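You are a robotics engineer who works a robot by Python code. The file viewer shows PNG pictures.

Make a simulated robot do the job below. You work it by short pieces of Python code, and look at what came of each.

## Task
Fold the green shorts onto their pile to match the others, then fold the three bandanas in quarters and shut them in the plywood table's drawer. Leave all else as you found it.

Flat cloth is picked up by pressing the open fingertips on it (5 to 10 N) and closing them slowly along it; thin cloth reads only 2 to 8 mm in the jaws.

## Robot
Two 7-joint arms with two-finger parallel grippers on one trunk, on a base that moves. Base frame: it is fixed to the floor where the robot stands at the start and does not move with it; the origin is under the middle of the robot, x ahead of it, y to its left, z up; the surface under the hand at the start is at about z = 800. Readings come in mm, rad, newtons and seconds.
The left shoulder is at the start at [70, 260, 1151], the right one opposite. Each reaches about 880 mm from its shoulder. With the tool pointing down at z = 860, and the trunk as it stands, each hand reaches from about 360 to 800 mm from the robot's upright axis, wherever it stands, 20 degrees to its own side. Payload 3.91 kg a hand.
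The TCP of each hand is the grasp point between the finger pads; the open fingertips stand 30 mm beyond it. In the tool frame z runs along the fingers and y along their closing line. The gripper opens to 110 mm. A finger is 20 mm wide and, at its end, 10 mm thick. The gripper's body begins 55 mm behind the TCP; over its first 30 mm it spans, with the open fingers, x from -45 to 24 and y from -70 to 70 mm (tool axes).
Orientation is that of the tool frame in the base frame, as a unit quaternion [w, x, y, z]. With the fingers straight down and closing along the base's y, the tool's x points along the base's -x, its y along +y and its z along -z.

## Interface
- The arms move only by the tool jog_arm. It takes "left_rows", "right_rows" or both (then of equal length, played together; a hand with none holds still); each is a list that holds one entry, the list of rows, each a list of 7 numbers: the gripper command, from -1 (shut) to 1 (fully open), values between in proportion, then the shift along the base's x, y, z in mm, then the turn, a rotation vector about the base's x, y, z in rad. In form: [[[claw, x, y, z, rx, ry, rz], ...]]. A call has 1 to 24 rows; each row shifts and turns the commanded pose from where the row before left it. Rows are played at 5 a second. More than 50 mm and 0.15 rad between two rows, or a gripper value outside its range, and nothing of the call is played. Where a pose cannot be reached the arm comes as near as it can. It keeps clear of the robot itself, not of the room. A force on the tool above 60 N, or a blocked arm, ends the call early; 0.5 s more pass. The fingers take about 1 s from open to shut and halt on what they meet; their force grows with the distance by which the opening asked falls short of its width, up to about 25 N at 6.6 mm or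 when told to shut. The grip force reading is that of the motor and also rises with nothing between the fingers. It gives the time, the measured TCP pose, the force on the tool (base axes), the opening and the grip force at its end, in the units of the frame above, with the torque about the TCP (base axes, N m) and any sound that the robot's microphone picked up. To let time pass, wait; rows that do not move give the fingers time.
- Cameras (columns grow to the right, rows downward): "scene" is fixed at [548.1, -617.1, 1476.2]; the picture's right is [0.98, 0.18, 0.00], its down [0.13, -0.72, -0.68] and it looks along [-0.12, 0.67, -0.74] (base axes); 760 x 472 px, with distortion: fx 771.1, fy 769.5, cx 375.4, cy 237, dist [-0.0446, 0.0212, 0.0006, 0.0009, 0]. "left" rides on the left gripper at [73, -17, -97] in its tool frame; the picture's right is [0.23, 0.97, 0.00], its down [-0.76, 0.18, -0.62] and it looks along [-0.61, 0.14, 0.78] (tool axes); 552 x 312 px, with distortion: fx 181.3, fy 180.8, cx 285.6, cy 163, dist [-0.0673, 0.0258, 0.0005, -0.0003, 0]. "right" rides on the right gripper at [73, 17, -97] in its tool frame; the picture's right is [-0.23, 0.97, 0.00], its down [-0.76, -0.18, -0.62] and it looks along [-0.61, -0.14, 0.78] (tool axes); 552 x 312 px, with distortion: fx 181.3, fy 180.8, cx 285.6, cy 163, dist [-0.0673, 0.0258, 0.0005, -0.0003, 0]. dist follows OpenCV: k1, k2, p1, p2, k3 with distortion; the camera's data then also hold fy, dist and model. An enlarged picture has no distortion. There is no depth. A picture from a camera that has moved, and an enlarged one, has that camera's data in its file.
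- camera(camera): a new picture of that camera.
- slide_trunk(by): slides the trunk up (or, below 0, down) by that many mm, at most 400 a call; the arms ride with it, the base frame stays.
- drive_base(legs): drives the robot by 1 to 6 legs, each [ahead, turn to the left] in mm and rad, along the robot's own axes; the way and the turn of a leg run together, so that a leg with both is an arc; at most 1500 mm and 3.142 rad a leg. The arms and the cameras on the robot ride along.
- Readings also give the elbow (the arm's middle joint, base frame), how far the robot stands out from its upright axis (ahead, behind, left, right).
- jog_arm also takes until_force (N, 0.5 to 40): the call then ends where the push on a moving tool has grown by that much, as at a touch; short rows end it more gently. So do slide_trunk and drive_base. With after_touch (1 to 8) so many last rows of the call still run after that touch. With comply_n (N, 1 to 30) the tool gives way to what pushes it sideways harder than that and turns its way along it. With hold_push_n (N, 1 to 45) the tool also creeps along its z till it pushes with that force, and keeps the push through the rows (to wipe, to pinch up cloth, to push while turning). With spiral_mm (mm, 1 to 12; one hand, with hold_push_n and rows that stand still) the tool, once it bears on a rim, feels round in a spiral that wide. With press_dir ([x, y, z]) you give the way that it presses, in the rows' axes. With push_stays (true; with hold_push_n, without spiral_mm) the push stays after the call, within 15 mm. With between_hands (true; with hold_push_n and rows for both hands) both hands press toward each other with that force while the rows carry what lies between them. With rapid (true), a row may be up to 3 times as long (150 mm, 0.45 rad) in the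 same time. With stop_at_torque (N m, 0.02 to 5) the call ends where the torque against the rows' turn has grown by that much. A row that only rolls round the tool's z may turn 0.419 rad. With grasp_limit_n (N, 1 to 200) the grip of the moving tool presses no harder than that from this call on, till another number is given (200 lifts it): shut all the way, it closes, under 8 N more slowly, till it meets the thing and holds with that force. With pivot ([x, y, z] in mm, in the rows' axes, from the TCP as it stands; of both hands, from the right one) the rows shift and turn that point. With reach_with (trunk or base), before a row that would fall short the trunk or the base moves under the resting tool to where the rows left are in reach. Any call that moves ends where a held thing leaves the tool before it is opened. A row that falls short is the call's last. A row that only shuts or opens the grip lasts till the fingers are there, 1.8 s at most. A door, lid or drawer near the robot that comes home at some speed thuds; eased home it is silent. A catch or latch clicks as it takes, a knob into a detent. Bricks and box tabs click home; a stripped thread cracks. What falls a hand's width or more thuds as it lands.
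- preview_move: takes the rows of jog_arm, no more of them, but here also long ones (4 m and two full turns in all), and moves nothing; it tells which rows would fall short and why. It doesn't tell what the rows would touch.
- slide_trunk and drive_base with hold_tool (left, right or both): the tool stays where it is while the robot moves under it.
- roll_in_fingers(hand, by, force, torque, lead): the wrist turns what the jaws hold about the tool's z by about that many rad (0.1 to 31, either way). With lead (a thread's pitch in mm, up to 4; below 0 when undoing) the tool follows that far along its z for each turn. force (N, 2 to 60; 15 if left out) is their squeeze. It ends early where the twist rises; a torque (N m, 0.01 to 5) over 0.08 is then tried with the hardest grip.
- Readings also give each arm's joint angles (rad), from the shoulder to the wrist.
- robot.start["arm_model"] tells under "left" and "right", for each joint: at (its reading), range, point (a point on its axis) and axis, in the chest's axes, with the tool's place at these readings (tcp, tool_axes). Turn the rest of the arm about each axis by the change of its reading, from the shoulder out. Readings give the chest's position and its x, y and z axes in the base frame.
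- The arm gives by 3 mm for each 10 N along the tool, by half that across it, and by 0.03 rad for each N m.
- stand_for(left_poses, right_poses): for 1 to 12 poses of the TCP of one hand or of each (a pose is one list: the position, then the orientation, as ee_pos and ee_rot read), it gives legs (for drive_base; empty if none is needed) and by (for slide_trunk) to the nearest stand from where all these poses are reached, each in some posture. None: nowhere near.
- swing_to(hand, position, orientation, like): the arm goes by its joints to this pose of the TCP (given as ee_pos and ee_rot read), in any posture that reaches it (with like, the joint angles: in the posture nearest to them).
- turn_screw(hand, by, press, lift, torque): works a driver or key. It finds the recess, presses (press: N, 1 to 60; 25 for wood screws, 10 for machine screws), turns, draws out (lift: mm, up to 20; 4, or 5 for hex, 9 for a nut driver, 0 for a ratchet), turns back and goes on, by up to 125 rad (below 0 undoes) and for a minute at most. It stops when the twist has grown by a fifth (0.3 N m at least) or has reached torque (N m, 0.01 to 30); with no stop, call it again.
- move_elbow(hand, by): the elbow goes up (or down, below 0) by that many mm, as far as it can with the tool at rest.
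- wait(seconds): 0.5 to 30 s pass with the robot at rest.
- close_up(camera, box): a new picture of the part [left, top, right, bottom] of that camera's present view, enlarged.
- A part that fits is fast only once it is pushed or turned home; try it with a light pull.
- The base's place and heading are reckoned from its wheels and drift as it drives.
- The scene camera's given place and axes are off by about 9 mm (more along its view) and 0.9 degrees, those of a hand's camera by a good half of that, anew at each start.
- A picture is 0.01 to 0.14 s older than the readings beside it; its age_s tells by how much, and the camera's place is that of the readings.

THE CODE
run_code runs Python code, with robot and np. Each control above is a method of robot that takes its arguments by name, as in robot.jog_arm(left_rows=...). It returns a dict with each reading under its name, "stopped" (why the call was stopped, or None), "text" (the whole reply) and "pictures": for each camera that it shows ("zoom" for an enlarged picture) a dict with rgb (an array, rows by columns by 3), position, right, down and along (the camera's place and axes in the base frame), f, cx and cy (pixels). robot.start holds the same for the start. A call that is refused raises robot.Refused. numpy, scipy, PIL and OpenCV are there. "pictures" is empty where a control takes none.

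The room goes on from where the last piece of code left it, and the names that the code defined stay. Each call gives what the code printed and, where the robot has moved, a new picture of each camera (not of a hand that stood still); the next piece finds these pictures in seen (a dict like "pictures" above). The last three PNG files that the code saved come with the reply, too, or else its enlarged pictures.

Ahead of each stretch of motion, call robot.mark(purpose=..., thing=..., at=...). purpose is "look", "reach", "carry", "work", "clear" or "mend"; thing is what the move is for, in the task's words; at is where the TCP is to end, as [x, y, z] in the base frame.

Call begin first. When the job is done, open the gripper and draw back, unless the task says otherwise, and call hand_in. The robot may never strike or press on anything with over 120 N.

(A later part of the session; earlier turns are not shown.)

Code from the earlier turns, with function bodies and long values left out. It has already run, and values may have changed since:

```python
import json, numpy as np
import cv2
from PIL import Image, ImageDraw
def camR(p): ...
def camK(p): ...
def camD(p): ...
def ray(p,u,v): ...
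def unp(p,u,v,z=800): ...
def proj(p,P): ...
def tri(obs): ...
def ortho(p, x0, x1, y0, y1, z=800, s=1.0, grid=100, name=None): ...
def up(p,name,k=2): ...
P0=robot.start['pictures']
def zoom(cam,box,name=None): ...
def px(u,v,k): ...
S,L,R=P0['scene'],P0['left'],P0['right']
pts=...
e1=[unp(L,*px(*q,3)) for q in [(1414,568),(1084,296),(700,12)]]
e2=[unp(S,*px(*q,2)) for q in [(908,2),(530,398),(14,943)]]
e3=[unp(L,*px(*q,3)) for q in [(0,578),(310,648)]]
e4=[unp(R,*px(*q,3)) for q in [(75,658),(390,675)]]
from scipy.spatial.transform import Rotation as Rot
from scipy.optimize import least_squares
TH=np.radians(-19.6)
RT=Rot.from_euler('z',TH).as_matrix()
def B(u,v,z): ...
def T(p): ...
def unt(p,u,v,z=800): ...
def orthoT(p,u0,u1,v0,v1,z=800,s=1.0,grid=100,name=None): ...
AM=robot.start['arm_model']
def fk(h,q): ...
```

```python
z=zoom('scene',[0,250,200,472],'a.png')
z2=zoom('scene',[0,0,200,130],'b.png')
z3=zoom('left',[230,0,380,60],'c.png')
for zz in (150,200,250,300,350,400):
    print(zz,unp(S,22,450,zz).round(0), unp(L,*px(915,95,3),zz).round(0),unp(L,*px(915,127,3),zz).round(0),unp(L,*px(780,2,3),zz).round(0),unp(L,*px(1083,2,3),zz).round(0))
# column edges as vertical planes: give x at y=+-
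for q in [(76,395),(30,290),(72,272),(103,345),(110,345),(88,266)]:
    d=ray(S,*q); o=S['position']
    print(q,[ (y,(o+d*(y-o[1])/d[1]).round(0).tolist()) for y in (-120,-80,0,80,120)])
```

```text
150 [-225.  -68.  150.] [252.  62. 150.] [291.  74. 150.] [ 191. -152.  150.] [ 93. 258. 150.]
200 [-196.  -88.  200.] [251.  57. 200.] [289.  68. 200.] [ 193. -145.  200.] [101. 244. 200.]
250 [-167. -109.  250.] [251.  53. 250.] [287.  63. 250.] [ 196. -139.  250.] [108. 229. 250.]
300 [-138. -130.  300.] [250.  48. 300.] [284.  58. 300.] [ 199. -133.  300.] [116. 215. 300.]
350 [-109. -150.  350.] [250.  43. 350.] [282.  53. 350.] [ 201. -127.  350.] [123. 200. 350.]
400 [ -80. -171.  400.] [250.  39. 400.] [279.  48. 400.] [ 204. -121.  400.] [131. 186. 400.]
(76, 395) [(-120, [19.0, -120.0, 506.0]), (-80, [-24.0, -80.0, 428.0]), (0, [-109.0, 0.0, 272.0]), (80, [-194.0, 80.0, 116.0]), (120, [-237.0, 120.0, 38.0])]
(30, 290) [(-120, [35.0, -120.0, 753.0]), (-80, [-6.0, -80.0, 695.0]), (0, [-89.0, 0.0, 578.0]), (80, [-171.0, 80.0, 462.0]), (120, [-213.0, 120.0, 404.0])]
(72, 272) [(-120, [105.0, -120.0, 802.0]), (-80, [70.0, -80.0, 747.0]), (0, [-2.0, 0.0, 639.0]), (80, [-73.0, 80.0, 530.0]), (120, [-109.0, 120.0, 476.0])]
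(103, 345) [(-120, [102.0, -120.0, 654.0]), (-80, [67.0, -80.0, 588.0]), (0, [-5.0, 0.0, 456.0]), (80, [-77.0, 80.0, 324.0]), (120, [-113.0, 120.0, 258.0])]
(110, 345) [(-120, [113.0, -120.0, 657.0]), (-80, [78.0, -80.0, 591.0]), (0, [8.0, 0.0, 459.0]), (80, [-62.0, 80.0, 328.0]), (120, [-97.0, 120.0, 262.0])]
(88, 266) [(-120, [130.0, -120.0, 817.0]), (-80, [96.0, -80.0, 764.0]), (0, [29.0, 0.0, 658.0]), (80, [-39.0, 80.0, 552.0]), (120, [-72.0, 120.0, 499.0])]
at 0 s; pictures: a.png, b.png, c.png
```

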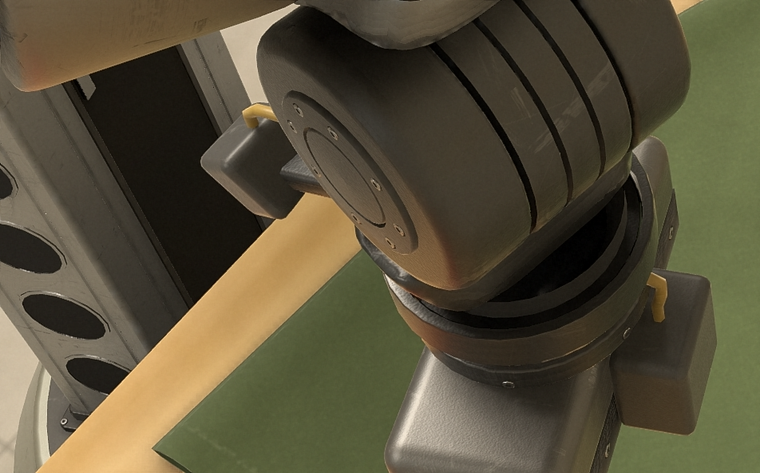

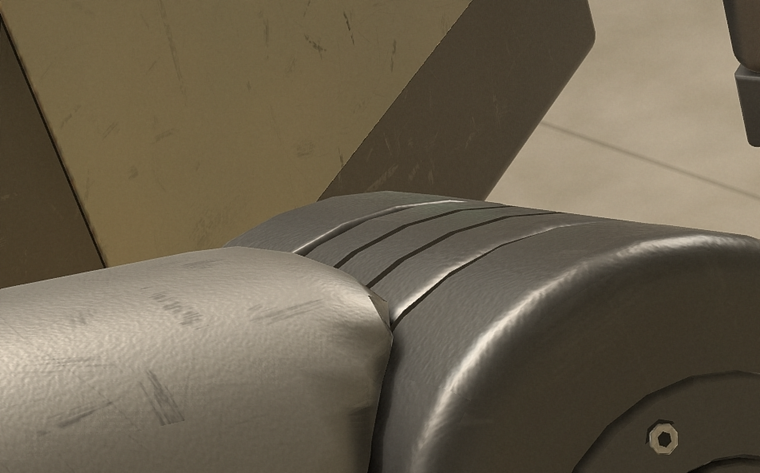

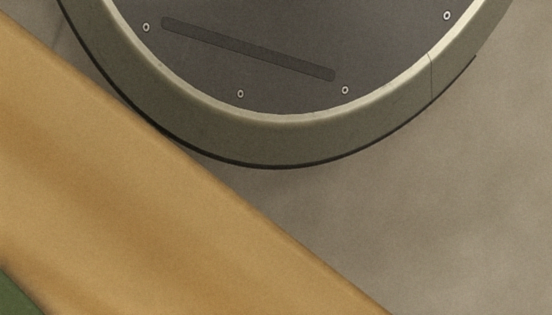

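```python
def onx(p,u,v,x):
    d=ray(p,u,v);o=np.array(p['position']);return o+d*(x-o[0])/d[0]
for x0 in (100,130,160,190):
    print(x0,[onx(z2,*q,x0).round(0).tolist() for q in [(2,20),(104,265),(470,2),(320,198),(595,38),(485,200)]])
def Rtool(yaw=0.,tilt=0.,roll=0.):
    # fingers down, then spun by roll about the vertical, tilted (fingers toward +x of the yawed frame), yawed
    return (Rot.from_euler('z',yaw)*Rot.from_euler('y',-tilt)*Rot.from_euler('z',roll)).as_matrix()@np.diag([-1.,1,-1])
print(Rtool(0,.5).round(2))
def fkf(h,q):
    m=AM[h]; Rm=np.eye(3); t=np.zeros(3); P=np.zeros((7,3));A=np.zeros((7,3))
    for i in range(7):
        a=AX[h][i];p=PT[h][i]
        P[i]=Rm@p+t;A[i]=Rm@a
        th=q[i]-m['at'][i];K=KX[h][i]
        r=np.eye(3)+np.sin(th)*K+(1-np.cos(th))*K@K
        t=Rm@(p-r@p)+t; Rm=Rm@r
    return Rm@np.array(m['tcp'])+t, Rm@TA[h], P, A
AX={h:[np.array(a)/np.linalg.norm(a) for a in AM[h]['axis']] for h in AM}
PT={h:np.array(AM[h]['point']) for h in AM}
KX={h:[np.array([[0,-a[2],a[1]],[a[2],0,-a[0]],[-a[1],a[0],0]]) for a in AX[h]] for h in AM}
TA={h:Rot.from_matrix(np.array(AM[h]['tool_axes']).T).as_matrix() for h in AM}
LIM={h:np.array(AM[h]['range']) for h in AM}
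def ik(h,x,Rm,q0,it=60,marg=.03):
    q=np.array(q0,float);lo=LIM[h][:,0]+marg;hi=LIM[h][:,1]-marg
    for k in range(it):
        xx,RR,P,A=fkf(h,q)
        e=np.r_[(x-xx)/300,Rot.from_matrix(Rm@RR.T).as_rotvec()]
        if np.linalg.norm(e)<1e-3: break
        J=np.vstack([np.cross(A,xx-P).T/300,A.T])
        w=np.ones(7)
        for _ in range(3):
            Jw=J*w
            dq=w*(Jw.T@np.linalg.solve(Jw@Jw.T+2e-3*np.eye(6),e))
            bad=((q+dq>hi)&(q>=hi-1e-6))|((q+dq<lo)&(q<=lo+1e-6))
            if not (bad&(w>0)).any(): break
            w[bad]=0
        n=np.abs(dq).max()
        if n>.25: dq*=.25/n
        q=np.clip(q+dq,lo,hi)
    return q,np.linalg.norm(e[:3])*300,np.linalg.norm(e[3:])
# stand: base at table (ub,vb), heading hd in table frame, chest height zc
def tochest(xT,RTool,st):
    ub,vb,hd,zc=st; Rz=Rot.from_euler('z',hd).as_matrix()
    return Rz.T@(np.array(xT,float)-[ub,vb,zc]),Rz.T@RTool
q0={h:np.array(AM[h]['at']) for h in AM}
for ub in (0,60,100,140):
  for zc in (1050,1100,1150):
    out=[]
    for tilt in (0,.2,.35,.5,.65,.8):
        Rm=Rtool(0,tilt); x=np.array([930,-240,800])-30*Rm[:,2]
        q,ep,er=ik('right',*tochest(x,Rm,(ub,0,0,zc)),q0['right'],it=120); out.append(round(ep))
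    print(ub,zc,out)
```

```text
100 [[100.0, -65.0, 1112.0], [100.0, -64.0, 1037.0], [100.0, 160.0, 989.0], [100.0, 41.0, 989.0], [100.0, 241.0, 928.0], [100.0, 135.0, 927.0]]
130 [[130.0, -102.0, 1136.0], [130.0, -101.0, 1067.0], [130.0, 108.0, 1022.0], [130.0, -3.0, 1022.0], [130.0, 184.0, 964.0], [130.0, 84.0, 963.0]]
160 [[160.0, -139.0, 1161.0], [160.0, -138.0, 1096.0], [160.0, 56.0, 1054.0], [160.0, -47.0, 1054.0], [160.0, 126.0, 1001.0], [160.0, 34.0, 1000.0]]
190 [[190.0, -176.0, 1185.0], [190.0, -175.0, 1125.0], [190.0, 4.0, 1087.0], [190.0, -91.0, 1087.0], [190.0, 69.0, 1038.0], [190.0, -16.0, 1037.0]]
[[-0.88  0.    0.48]
 [ 0.    1.    0.  ]
 [-0.48  0.   -0.88]]
0 1050 [153, 119, 87, 69, 45, 24]
0 1100 [161, 123, 93, 73, 50, 31]
0 1150 [165, 124, 101, 80, 59, 42]
60 1050 [99, 68, 47, 20, 0, 0]
60 1100 [119, 72, 49, 22, 0, 0]
60 1150 [121, 78, 55, 29, 6, 0]
100 1050 [78, 47, 17, 0, 0, 0]
100 1100 [72, 43, 18, 0, 0, 0]
100 1150 [90, 50, 23, 0, 0, 0]
140 1050 [58, 16, 0, 0, 0, 0]
140 1100 [55, 17, 0, 0, 0, 0]
140 1150 [50, 20, 0, 0, 0, 0]
at 0 s; pictures: none, as the robot has not moved
```

```python
def test(h,tip,Rm,st,qs=None):
    x=np.array(tip,float)-30*Rm[:,2]
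    best=None
    rng=np.random.default_rng(0)
    for k in range(6):
        qi=q0[h] if k==0 else rng.uniform(LIM[h][:,0],LIM[h][:,1])
        q,ep,er=ik(h,*tochest(x,Rm,st),qi,it=100)
        c=ep+100*er
        if best is None or c<best[0]: best=(c,q)
        if c<1: break
    return round(best[0])
for ub in (95,0,-100):
  for zc in (1150,1250,1350):
    print(ub,zc,'R near',[test('right',(310,-240,810),Rtool(0,t),(ub,14,0,zc)) for t in (0,.5,.8)],'L near',[test('left',(430,205,810),Rtool(0,t),(ub,14,0,zc)) for t in (0,.5,.8)],
      'R apex',[test('right',(617,-240,1070),Rtool(0,t),(ub,14,0,zc)) for t in (0,.5,.8)])
print('L far',[test('left',(800,205,800),Rtool(0,t),(95,14,0,1150)) for t in (0,.1,.2,.5)])
def quat(Rm):
    q=Rot.from_matrix(Rm).as_quat(); return [q[3],q[0],q[1],q[2]]
def pose(tip,Rm):
    return list(RT@(np.array(tip,float)-30*Rm[:,2]))+quat(RT@Rm)
print(robot.stand_for(left_poses=[pose((800,205,800),Rtool(0,.2))],right_poses=[pose((930,-240,800),Rtool(0,.5))]))
```

```text
95 1150 R near [97, 141, 94] L near [0, 68, 67] R apex [0, 14, 34]
95 1250 R near [32, 39, 1] L near [0, 44, 0] R apex [0, 20, 29]
95 1350 R near [9, 0, 0] L near [16, 0, 0] R apex [0, 11, 15]
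0 1150 R near [30, 98, 86] L near [10, 0, 14] R apex [0, 0, 0]
0 1250 R near [21, 7, 0] L near [24, 0, 0] R apex [0, 0, 0]
0 1350 R near [0, 5, 0] L near [44, 10, 0] R apex [0, 0, 0]
-100 1150 R near [15, 20, 28] L near [49, 4, 0] R apex [41, 0, 0]
-100 1250 R near [0, 8, 0] L near [40, 18, 0] R apex [19, 0, 0]
-100 1350 R near [0, 0, 0] L near [22, 40, 0] R apex [4, 0, 0]
L far [0, 0, 0, 31]
{'stopped': None, 'text': 'legs: [[0.0, -0.321], [237.2, 0.0], [0.0, 0.321]]\nby: -100.0', 'legs': [[0.0, -0.321], [237.2, 0.0], [0.0, 0.321]], 'by': -100.0, 'pictures': {}}
at 0 s; pictures: scene
```

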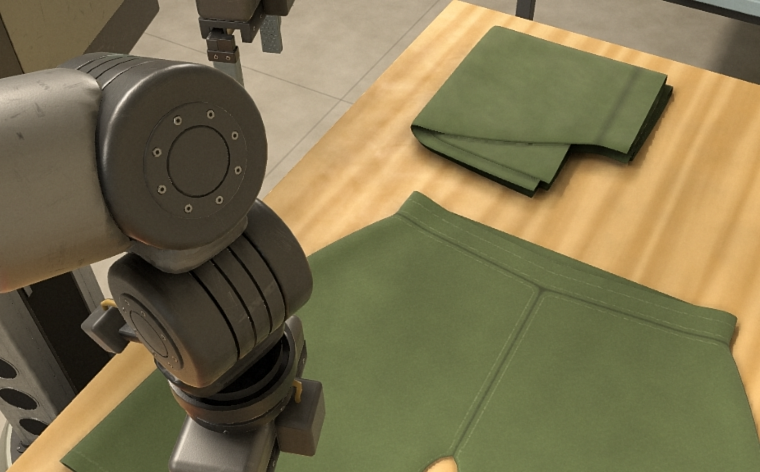

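```python
def ik2(h,x,Rm,qi,marg=.03,reg=1e-3):
    lo=LIM[h][:,0]+marg;hi=LIM[h][:,1]-marg; qi=np.clip(qi,lo+1e-4,hi-1e-4)
    def f(q):
        xx,RR,P,A=fkf(h,q); return np.r_[(xx-x)/300,Rot.from_matrix(RR@Rm.T).as_rotvec(),reg*(q-qi)]
    def jac(q):
        xx,RR,P,A=fkf(h,q); return np.vstack([np.cross(A,xx-P).T/300,A.T,reg*np.eye(7)])
    r=least_squares(f,qi,jac,bounds=(lo,hi),max_nfev=80)
    return r.x,np.linalg.norm(r.fun[:3])*300,np.linalg.norm(r.fun[3:6])
def track(h,wps,st,qi,n=6,show=True):
    q=np.array(qi);x,Rm,_,_=fkf(h,q)
    worst=0
    for tip,R2 in wps:
        x2,R2c=tochest(np.array(tip,float)-30*R2[:,2],R2,st)
        rv=Rot.from_matrix(R2c@Rm.T).as_rotvec(); w=0
        for k in range(1,n+1):
            q,ep,er=ik2(h,x+(x2-x)*k/n,Rot.from_rotvec(rv*k/n).as_matrix()@Rm,q); w=max(w,ep+100*er)
        x,Rm=x2,R2c; worst=max(worst,w)
        if show: print(h,np.round(tip),'err',round(ep+100*er),'worst',round(w),q.round(2),'elbow',fkf(h,q)[2][3].round(0))
    return q,worst
st=(95,14,0,1150)
q,_=track('right',[((800,-240,950),Rtool(0,.3)),((930,-240,800),Rtool(0,.5)),((780,-240,1000),Rtool(0,.5)),((617,-240,1060),Rtool(0,.5))],st,q0['right'])
q,_=track('right',[((617,-240,1060),Rtool(0,.5)),((450,-240,980),Rtool(0,.5)),((310,-240,810),Rtool(0,.5))],(-100,14,0,1150),q)
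q,_=track('left',[((700,205,950),Rtool(0,.1)),((800,205,800),Rtool(0,.1)),((720,205,930),Rtool(0,.2)),((617,205,970),Rtool(0,.3))],st,q0['left'])
q,_=track('left',[((617,205,970),Rtool(0,.3)),((520,205,920),Rtool(0,.5)),((430,205,810),Rtool(0,.5))],(-100,14,0,1150),q)
```

```text
right [ 800 -240  950] err 0 worst 0 [ 1.99  0.35 -2.21  1.26 -1.02  0.28  2.52] elbow [ 410. -366.  130.]
right [ 930 -240  800] err 0 worst 0 [ 1.5   0.03 -2.54  0.35 -0.56  0.49  2.48] elbow [ 446. -253.  -53.]
right [ 780 -240 1000] err 0 worst 0 [ 2.11  0.48 -2.17  1.59 -0.99  0.03  2.68] elbow [ 377. -411.  164.]
right [ 617 -240 1060] err 15 worst 15 [ 2.17  0.73 -1.73  2.17 -1.44  0.03  2.97] elbow [ 321. -490.  167.]
right [ 617 -240 1060] err 0 worst 0 [ 2.03  0.45 -1.86  1.31 -1.26  0.05  2.44] elbow [ 390. -398.  149.]
right [ 450 -240  980] err 6 worst 6 [ 1.92  0.72 -1.69  2.14 -1.44 -0.21  2.97] elbow [ 358. -486.  100.]
right [ 310 -240  810] err 31 worst 31 [ 1.86  0.66 -2.54  2.48 -0.69 -0.91  2.97] elbow [ 375. -477.   64.]
left [700 205 950] err 66 worst 66 [ 2.29  0.11 -2.54  1.79 -0.64  0.36 -2.97] elbow [372. 286. 229.]
left [800 205 800] err 113 worst 113 [ 1.91  0.04 -2.54  1.44 -0.66  0.2  -2.97] elbow [436. 259. 100.]
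left [720 205 930] err 64 worst 104 [ 2.24  0.1  -2.54  1.78 -0.66  0.22 -2.97] elbow [383. 282. 214.]
left [617 205 970] err 14 worst 55 [ 2.44  0.2  -2.54  2.14 -0.63  0.09 -2.97] elbow [332. 317. 269.]
left [617 205 970] err 94 worst 94 [ 2.22  0.07 -2.54  1.58 -0.67  0.23 -2.97] elbow [387. 268. 209.]
left [520 205 920] err 33 worst 83 [ 2.21  0.14 -2.54  1.95 -0.69 -0.2  -2.97] elbow [387. 294. 206.]
left [430 205 810] err 4 worst 27 [ 1.96  0.2  -2.54  2.13 -0.72 -0.56 -2.97] elbow [426. 318. 119.]
at 0 s; pictures: none, as the robot has not moved
```

```python
def RO(psi,tdir=0.,tilt=0.):
    # fingers down with yaw psi (deg), then leaned so that the fingers point toward direction tdir (deg) by tilt (deg)
    a=np.radians(tdir); ax=np.array([np.sin(a),-np.cos(a),0])
    return (Rot.from_rotvec(ax*np.radians(tilt))*Rot.from_euler('z',np.radians(psi))).as_matrix()@np.diag([-1.,1,-1])
print(RO(45,45,25).round(2))
hd=np.radians(10)
st=(100,26,hd,1150); st2=(-97,-9,hd,1150)
q,_=track('right',[((800,-260,950),RO(45,45,15)),((925,-245,800),RO(45,45,25)),((830,-240,960),RO(60,45,25)),((720,-228,1050),RO(90,45,25))],st,q0['right'])
q,_=track('right',[((523,-262,1050),RO(90,45,25)),((400,-250,950),RO(120,45,25)),((310,-245,815),RO(135,45,25))],st2,q)
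q,_=track('left',[((600,180,980),RO(80,-45,5)),((750,230,900),RO(135,-45,20)),((803,217,800),RO(135,-45,25)),((717,230,950),RO(100,-45,25))],st,q0['left'])
q,_=track('left',[((520,200,950),RO(100,-45,25)),((430,217,820),RO(45,-45,25))],st2,q)
```

```text
[[-0.64 -0.71  0.3 ]
 [-0.64  0.71  0.3 ]
 [-0.42 -0.   -0.91]]
right [ 800 -260  950] err 0 worst 0 [ 2.09  0.72 -2.33  1.38 -0.96  0.44  1.67] elbow [ 340. -492.  131.]
right [ 925 -245  800] err 0 worst 0 [ 1.56  0.46 -2.35  0.57 -0.52  0.7   1.59] elbow [ 419. -407.  -25.]
right [ 830 -240  960] err 0 worst 0 [ 2.1   0.75 -2.37  1.39 -0.74  0.42  1.47] elbow [ 333. -501.  129.]
right [ 720 -228 1050] err 0 worst 0 [ 2.49  0.87 -2.42  1.85 -0.88  0.37  1.16] elbow [ 246. -536.  191.]
right [ 523 -262 1050] err 0 worst 0 [ 2.48  0.87 -2.42  1.85 -0.88  0.37  1.16] elbow [ 247. -536.  192.]
right [ 400 -250  950] err 0 worst 0 [ 2.46  1.04 -2.5   2.37 -0.84 -0.04  0.85] elbow [ 219. -578.  145.]
right [ 310 -245  815] err 18 worst 18 [ 1.96  1.13 -2.54  2.48 -0.6  -0.53  0.37] elbow [ 244. -595.   43.]
left [600 180 980] err 0 worst 0 [ 1.96  0.21 -1.74  1.7  -1.35  0.33 -1.98] elbow [419. 310. 140.]
left [750 230 900] err 0 worst 0 [ 1.69  0.26 -1.73  1.19 -1.14  0.16 -1.55] elbow [441. 329.  41.]
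left [803 217 800] err 0 worst 0 [ 1.51  0.13 -1.82  0.83 -0.9   0.22 -1.73] elbow [448. 278. -31.]
left [717 230 950] err 0 worst 0 [ 1.82  0.4  -1.79  1.5  -1.03  0.17 -1.96] elbow [421. 379.  84.]
left [520 200 950] err 0 worst 0 [ 1.83  0.41 -1.8   1.5  -1.03  0.17 -1.97] elbow [419. 382.  84.]
left [430 217 820] err 0 worst 0 [ 1.69  0.55 -2.01  1.86 -0.77 -0.14 -2.85] elbow [406. 435.  28.]
at 0 s; pictures: none, as the robot has not moved
```

```python
from scipy.interpolate import PchipInterpolator
from scipy.spatial.transform import Slerp
ST=dict(robot.start); GR={'left':110.,'right':110.}
def upd(r):
    for k,v in r.items():
        if k not in('pictures',): ST[k]=v
    return r
def curR(h):
    w,x,y,z=ST[h+'_ee_rot']; return RT.T@Rot.from_quat([x,y,z,w]).as_matrix()
def curtip(h): return T(ST[h+'_ee_pos'])+30*curR(h)[:,2]
def stand():
    x,y,a=ST['robot x, y, heading']; p=T([x,y,0]); return (p[0],p[1],a-TH,ST['chest position'][2])
def status(r=None):
    if r is not None and r.get('stopped'): print('STOPPED:',r['stopped'])
    for h in ('left','right'):
        Rm=curR(h)
        print(h,'tip',curtip(h).round(1),'dir',Rm[:,2].round(2),'cam side',Rm[:,0].round(2),'w',ST[h+'_width'],'gf',ST[h+'_gripper_force'],'F',T(ST[h+'_force']).round(1),'q',np.round(ST[h+'_joint angles'],2))
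    s=stand(); print('stand',np.round([s[0],s[1],np.degrees(s[2]),s[3]],1),'t',ST['clock'])
    if r is not None:
        for l in r['text'].split('\n'):
            if not any(l.startswith(k) for k in ('clock','left_','right_','trunk travel','robot x','stands out','chest','at ')): print('  >',l)
def mkrows(left=None,right=None,step=40.,rstep=.13,n=None,smooth=True):
    # waypoints: (tip in table frame or None, R or None, opening mm or None); same count for both hands
    W={}
    for h,w in (('left',left),('right',right)):
        if w is None: continue
        cur=(curtip(h),curR(h),GR[h]); L_=[cur]
        for a in w:
            a=tuple(a)+(None,)*(3-len(a)); p=L_[-1]
            L_.append((p[0] if a[0] is None else np.array(a[0],float),p[1] if a[1] is None else a[1],p[2] if a[2] is None else float(a[2])))
        W[h]=L_
    m=len(next(iter(W.values())))
    dur=[]
    for i in range(m-1):
        d=1e-3
        for L_ in W.values():
            a,b=L_[i],L_[i+1]
            d=max(d,np.linalg.norm((b[0]-30*b[1][:,2])-(a[0]-30*a[1][:,2]))/step,Rot.from_matrix(b[1]@a[1].T).magnitude()/rstep)
        dur.append(max(d,.3))
    t=np.r_[0,np.cumsum(dur)]
    N=n or int(np.ceil(t[-1]-1e-6))
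    while True:
        ts=np.linspace(0,t[-1],N+1); out={}; ok=True
        for h,L_ in W.items():
            Pp=np.array([a[0] for a in L_])
            tips=PchipInterpolator(t,Pp)(ts) if smooth and m>2 else np.stack([np.interp(ts,t,Pp[:,k]) for k in range(3)],1)
            Rs=Slerp(t,Rot.from_matrix([a[1] for a in L_]))(np.clip(ts,0,t[-1])).as_matrix()
            g=np.interp(ts,t,[a[2] for a in L_]); tcp=tips-30*Rs[:,:,2]
            rows=[]
            for i in range(N):
                d=RT@(tcp[i+1]-tcp[i]); rv=RT@Rot.from_matrix(Rs[i+1]@Rs[i].T).as_rotvec()
                if np.linalg.norm(d)>49.5 or np.linalg.norm(rv)>.148: ok=False
                rows.append([float(np.clip(g[i+1]/55-1,-1,1))]+[float(x) for x in d]+[float(x) for x in rv])
            out[h]=rows
        if ok: return out
        N+=1
def play(rows,**kw):
    N=len(next(iter(rows.values()))); k=int(np.ceil(N/24)); sz=int(np.ceil(N/k)); r=None
    for i in range(0,N,sz):
        r=upd(robot.jog_arm(**{h+'_rows':[v[i:i+sz]] for h,v in rows.items()},**kw))
        for h,v in rows.items(): GR[h]=(v[i:i+sz][-1][0]+1)*55
        if r['stopped']: break
    return r
def go(left=None,right=None,step=40.,rstep=.13,n=None,smooth=True,**kw):
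    return play(mkrows(left,right,step,rstep,n,smooth),**kw)
def prev(left=None,right=None,**kw):
    rows=mkrows(left,right,**kw); N=len(next(iter(rows.values())))
    if N>24:
        k=int(np.ceil(N/24)); rr={}
        for h,v in rows.items():
            rr[h]=[]
            for i in range(0,N,k):
                c=np.array(v[i:i+k]); Rr=Rot.identity()
                for x in c: Rr=Rot.from_rotvec(x[4:])*Rr
                rr[h].append([c[-1,0]]+c[:,1:4].sum(0).tolist()+Rr.as_rotvec().tolist())
        rows=rr
    r=robot.preview_move(**{h+'_rows':[v] for h,v in rows.items()}); print(N,'rows:',r['text']); return r
def mark(purpose,thing,tip): robot.mark(purpose=purpose,thing=thing,at=[float(x) for x in B(tip[0],tip[1],tip[2]+30)])
mark('reach','green shorts',(925,-245,800))
r=upd(robot.drive_base(legs=[[104,-0.168]])); status(r)
```

```text
left tip [ 415.5   70.6 1012.6] dir [ 0.  0. -1.] cam side [-0.99 -0.17 -0.  ] w 110.0 gf 0.0 F [-0.2 -0.2  0. ] q [ 2.12 -0.03 -1.51  2.16 -1.27  0.47 -2.43]
right tip [ 595.7 -292.8  968.4] dir [ 0.  0. -1.] cam side [-0.98 -0.17  0.  ] w 110.0 gf 0.0 F [-0.1 -0.1  0. ] q [ 2.35  0.96 -2.27  2.1  -1.33  0.34  2.6 ]
stand [ 103.8   28.7    9.9 1150.6] t 1.8
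at 2 s; pictures: scene, right, left
```

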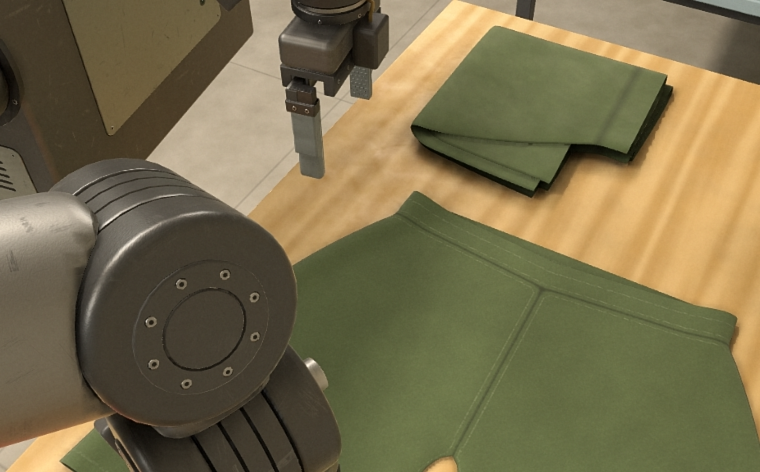

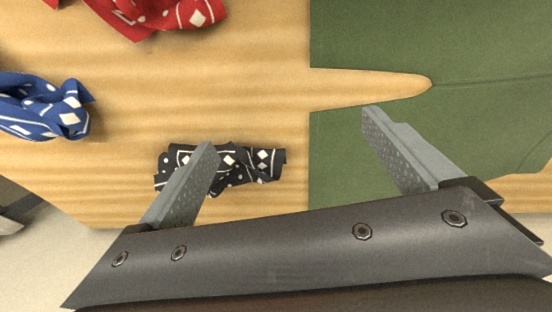

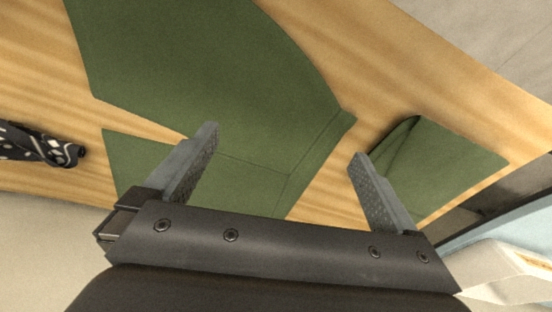

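```python
P1=dict(seen)
RL=RO(135,-45,25); RR=RO(45,45,25)
tl=np.array([800,214,800.]); tr=np.array([922,-242,800.])
wl=[((620,170,970),RO(80,-45,10),80),(tl-85*RL[:,2],RL,60)]
wr=[((760,-280,940),RO(30,45,14),80),(tr-85*RR[:,2],RR,60)]
prev(wl+[(tl,RL,60)],wr+[(tr,RR,60)])
orthoT(P1['right'],250,1100,-1000,300,s=.9,name='a.png')
z=zoom('right',[0,150,140,260],'b.png')
z=zoom('left',[412,190,552,312],'c.png')
```

```text
20 rows: every row is in reach
at 2 s; pictures: scene, a.png, b.png, c.png
```

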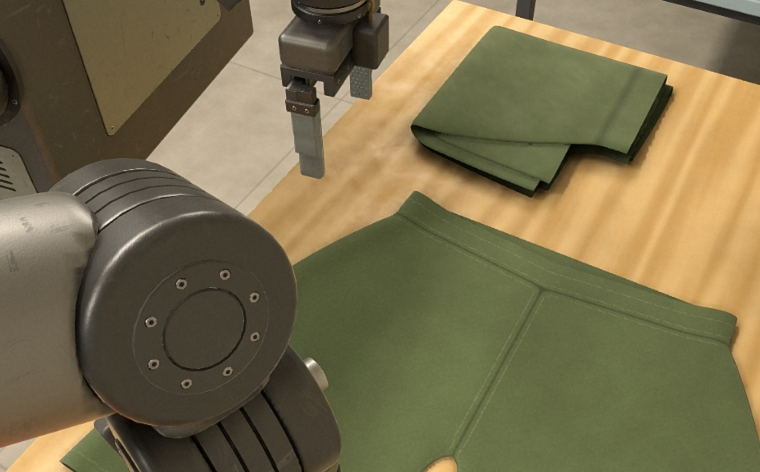

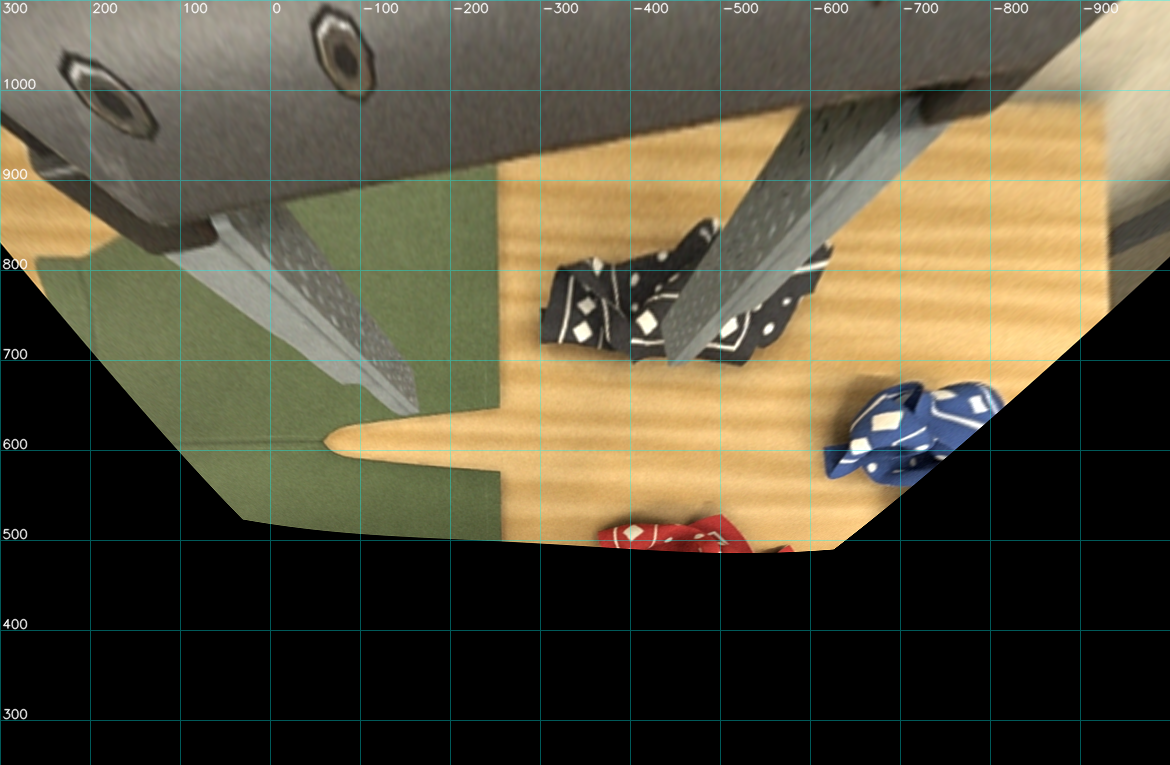

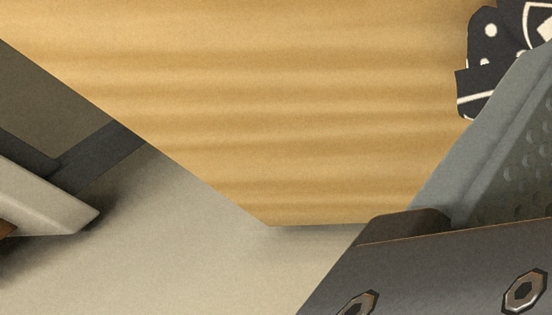

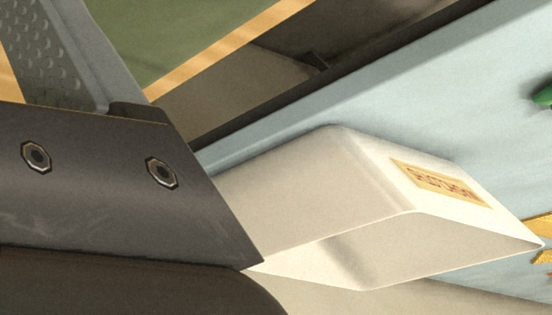

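```python
r=go(wl,wr,step=45,rstep=.14); status(r)
```

```text
left tip [774.9 239.3 877. ] dir [ 0.3  -0.3  -0.91] cam side [ 0.64 -0.64  0.42] w 60.3 gf 0.0 F [-0.4 -0.1 -0.6] q [ 1.66  0.29 -1.8   1.15 -0.97  0.19 -1.59]
right tip [ 896.7 -267.9  876.5] dir [ 0.3   0.3  -0.91] cam side [-0.64 -0.65 -0.42] w 60.3 gf 0.1 F [-0.  -0.9 -0.5] q [ 1.75  0.64 -2.17  0.88 -0.79  0.53  1.44]
stand [ 103.8   28.7    9.9 1149.7] t 5.7
  > left joints allow a turn about the tool's z of: [1.92, -4.887]
  > right joints allow a turn about the tool's z of: [2.443, -4.712]
at 6 s; pictures: scene, right, left
```

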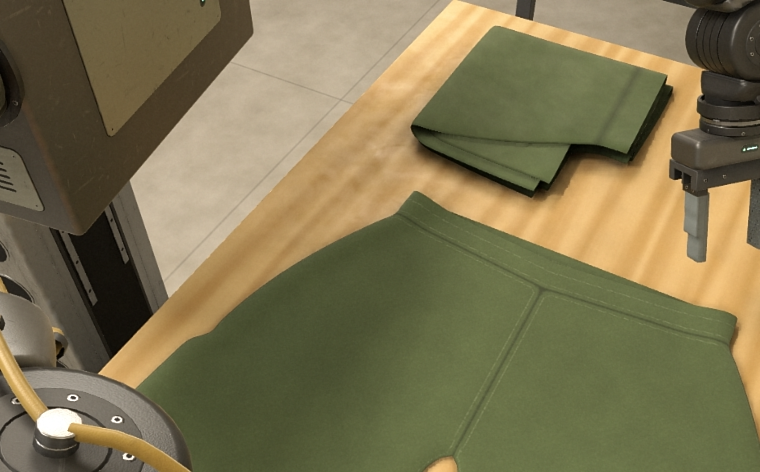

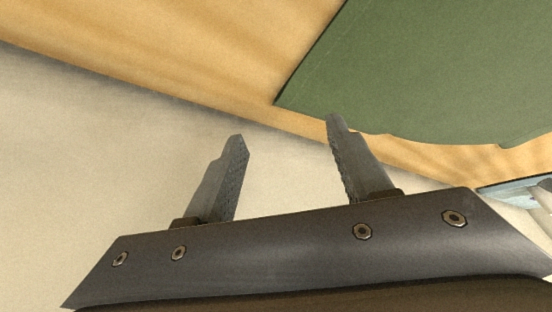

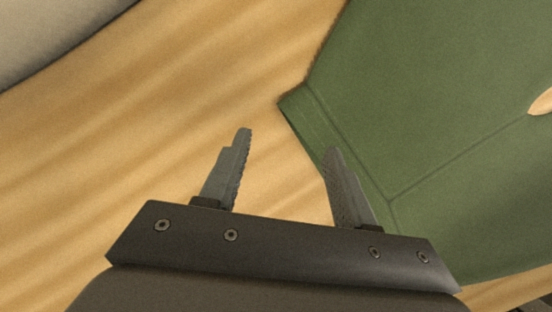

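```python
P2=dict(seen)
def tipbox(h,w=None):
    Rm=curR(h);t=curtip(h);w=ST[h+'_width'] if w is None else w
    return [RT@(t+Rm@np.array([sx*10,sy*(w/2+k),0])) for sy in(-1,1) for sx,k in((-1,0),(1,0),(1,10),(-1,10))]
def draw(p,pts3,name=None,col=(255,0,0),im=None):
    im=np.array(p['rgb']).astype(np.uint8).copy() if im is None else im
    for u,v in proj(p,pts3):
        if abs(u)<5000: cv2.circle(im,(int(round(u*8)),int(round(v*8))),16,col,-1,cv2.LINE_AA,3)
    if name: Image.fromarray(im).save(name)
    return im
zl=zoom('left',[215,70,365,160]); zr=zoom('right',[215,70,365,160])
a=draw(zl,tipbox('left')); b=draw(zr,tipbox('right'))
Image.fromarray(np.vstack([a,b])).resize((1104,1260),Image.LANCZOS).save('a.png')
orthoT(P2['left'],700,950,100,350,z=808,s=3,grid=50,name='b.png')
orthoT(P2['right'],800,1020,-350,-100,z=803,s=3,grid=50,name='c.png')
```

```text
at 6 s; pictures: a.png, b.png, c.png
```

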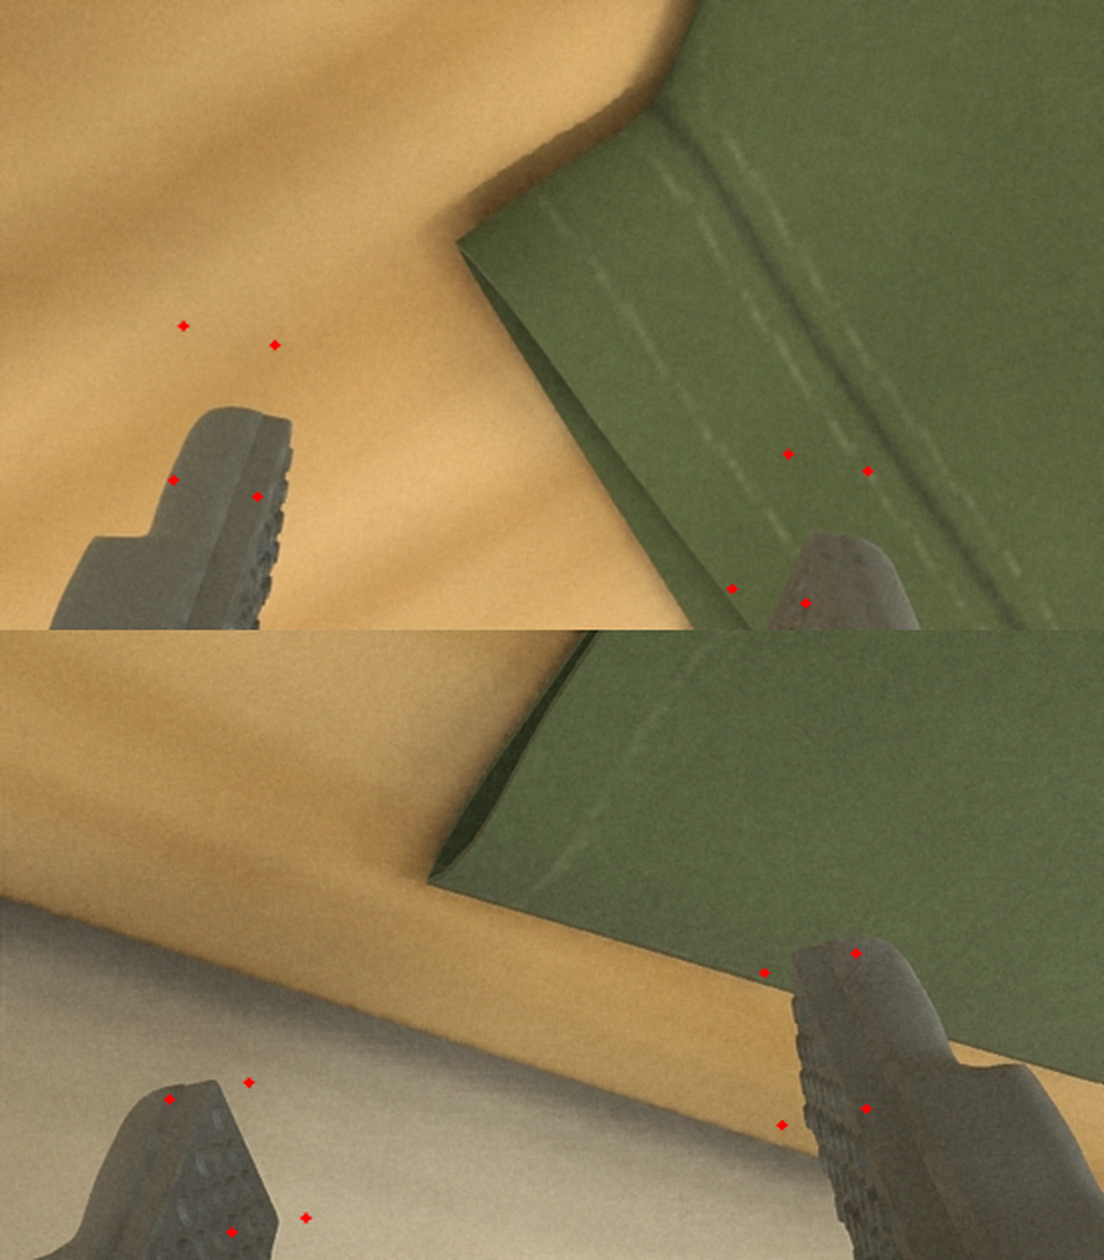

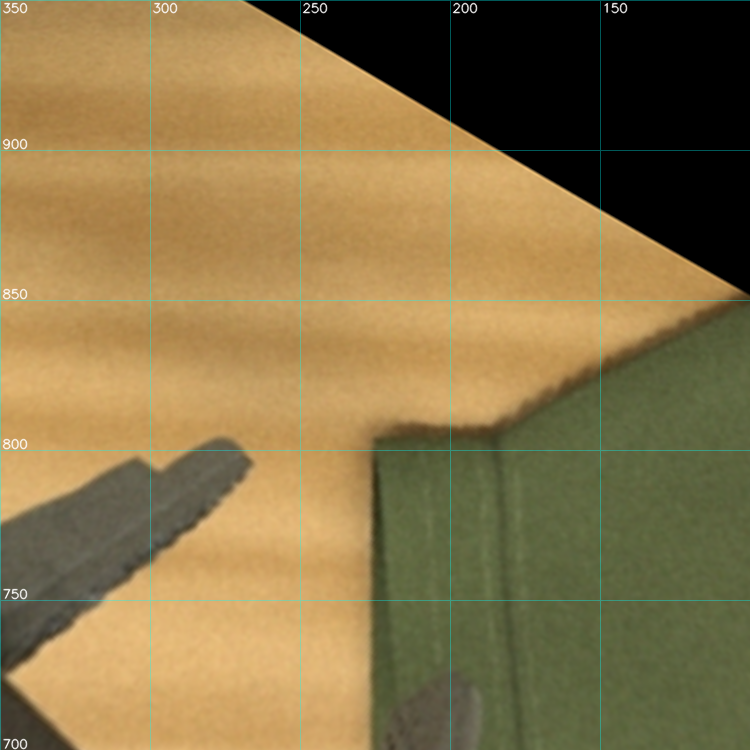

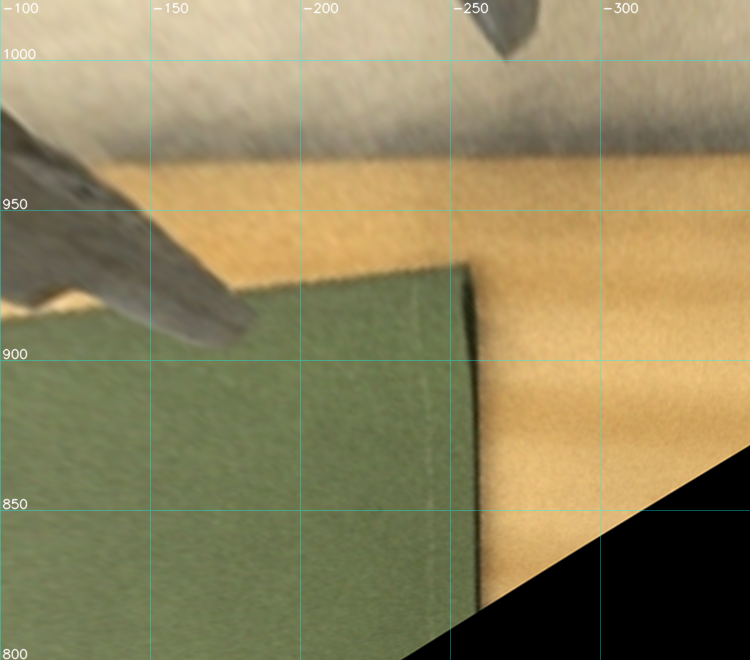

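```python
up(P1['left'],'a.png',3); up(P1['right'],'b.png',3); up(P2['left'],'c.png',3)
ST2=dict(ST); ZL2,ZR2=zl,zr
print({k:v for k,v in zl.items() if k!='rgb'}); print({k:v for k,v in zr.items() if k!='rgb'})
```

```text
{'position': array([ 830.8,  -38.3, 1023.3]), 'right': array([-0.794 , -0.6002,  0.0976]), 'down': array([-0.566 ,  0.7881,  0.242 ]), 'along': array([-0.2222,  0.1369, -0.9654]), 'f': 613.9, 'cx': 260.3, 'cy': 324.5, 'age_s': 0.022}
{'position': array([ 640.1, -589.1,  961.4]), 'right': array([-0.2375,  0.9671,  0.0912]), 'down': array([0.4637, 0.0304, 0.8854]), 'along': array([ 0.8535,  0.2526, -0.4557]), 'f': 613.9, 'cx': 260.3, 'cy': 324.5, 'age_s': 0.021}
at 6 s; pictures: a.png, b.png, c.png
```

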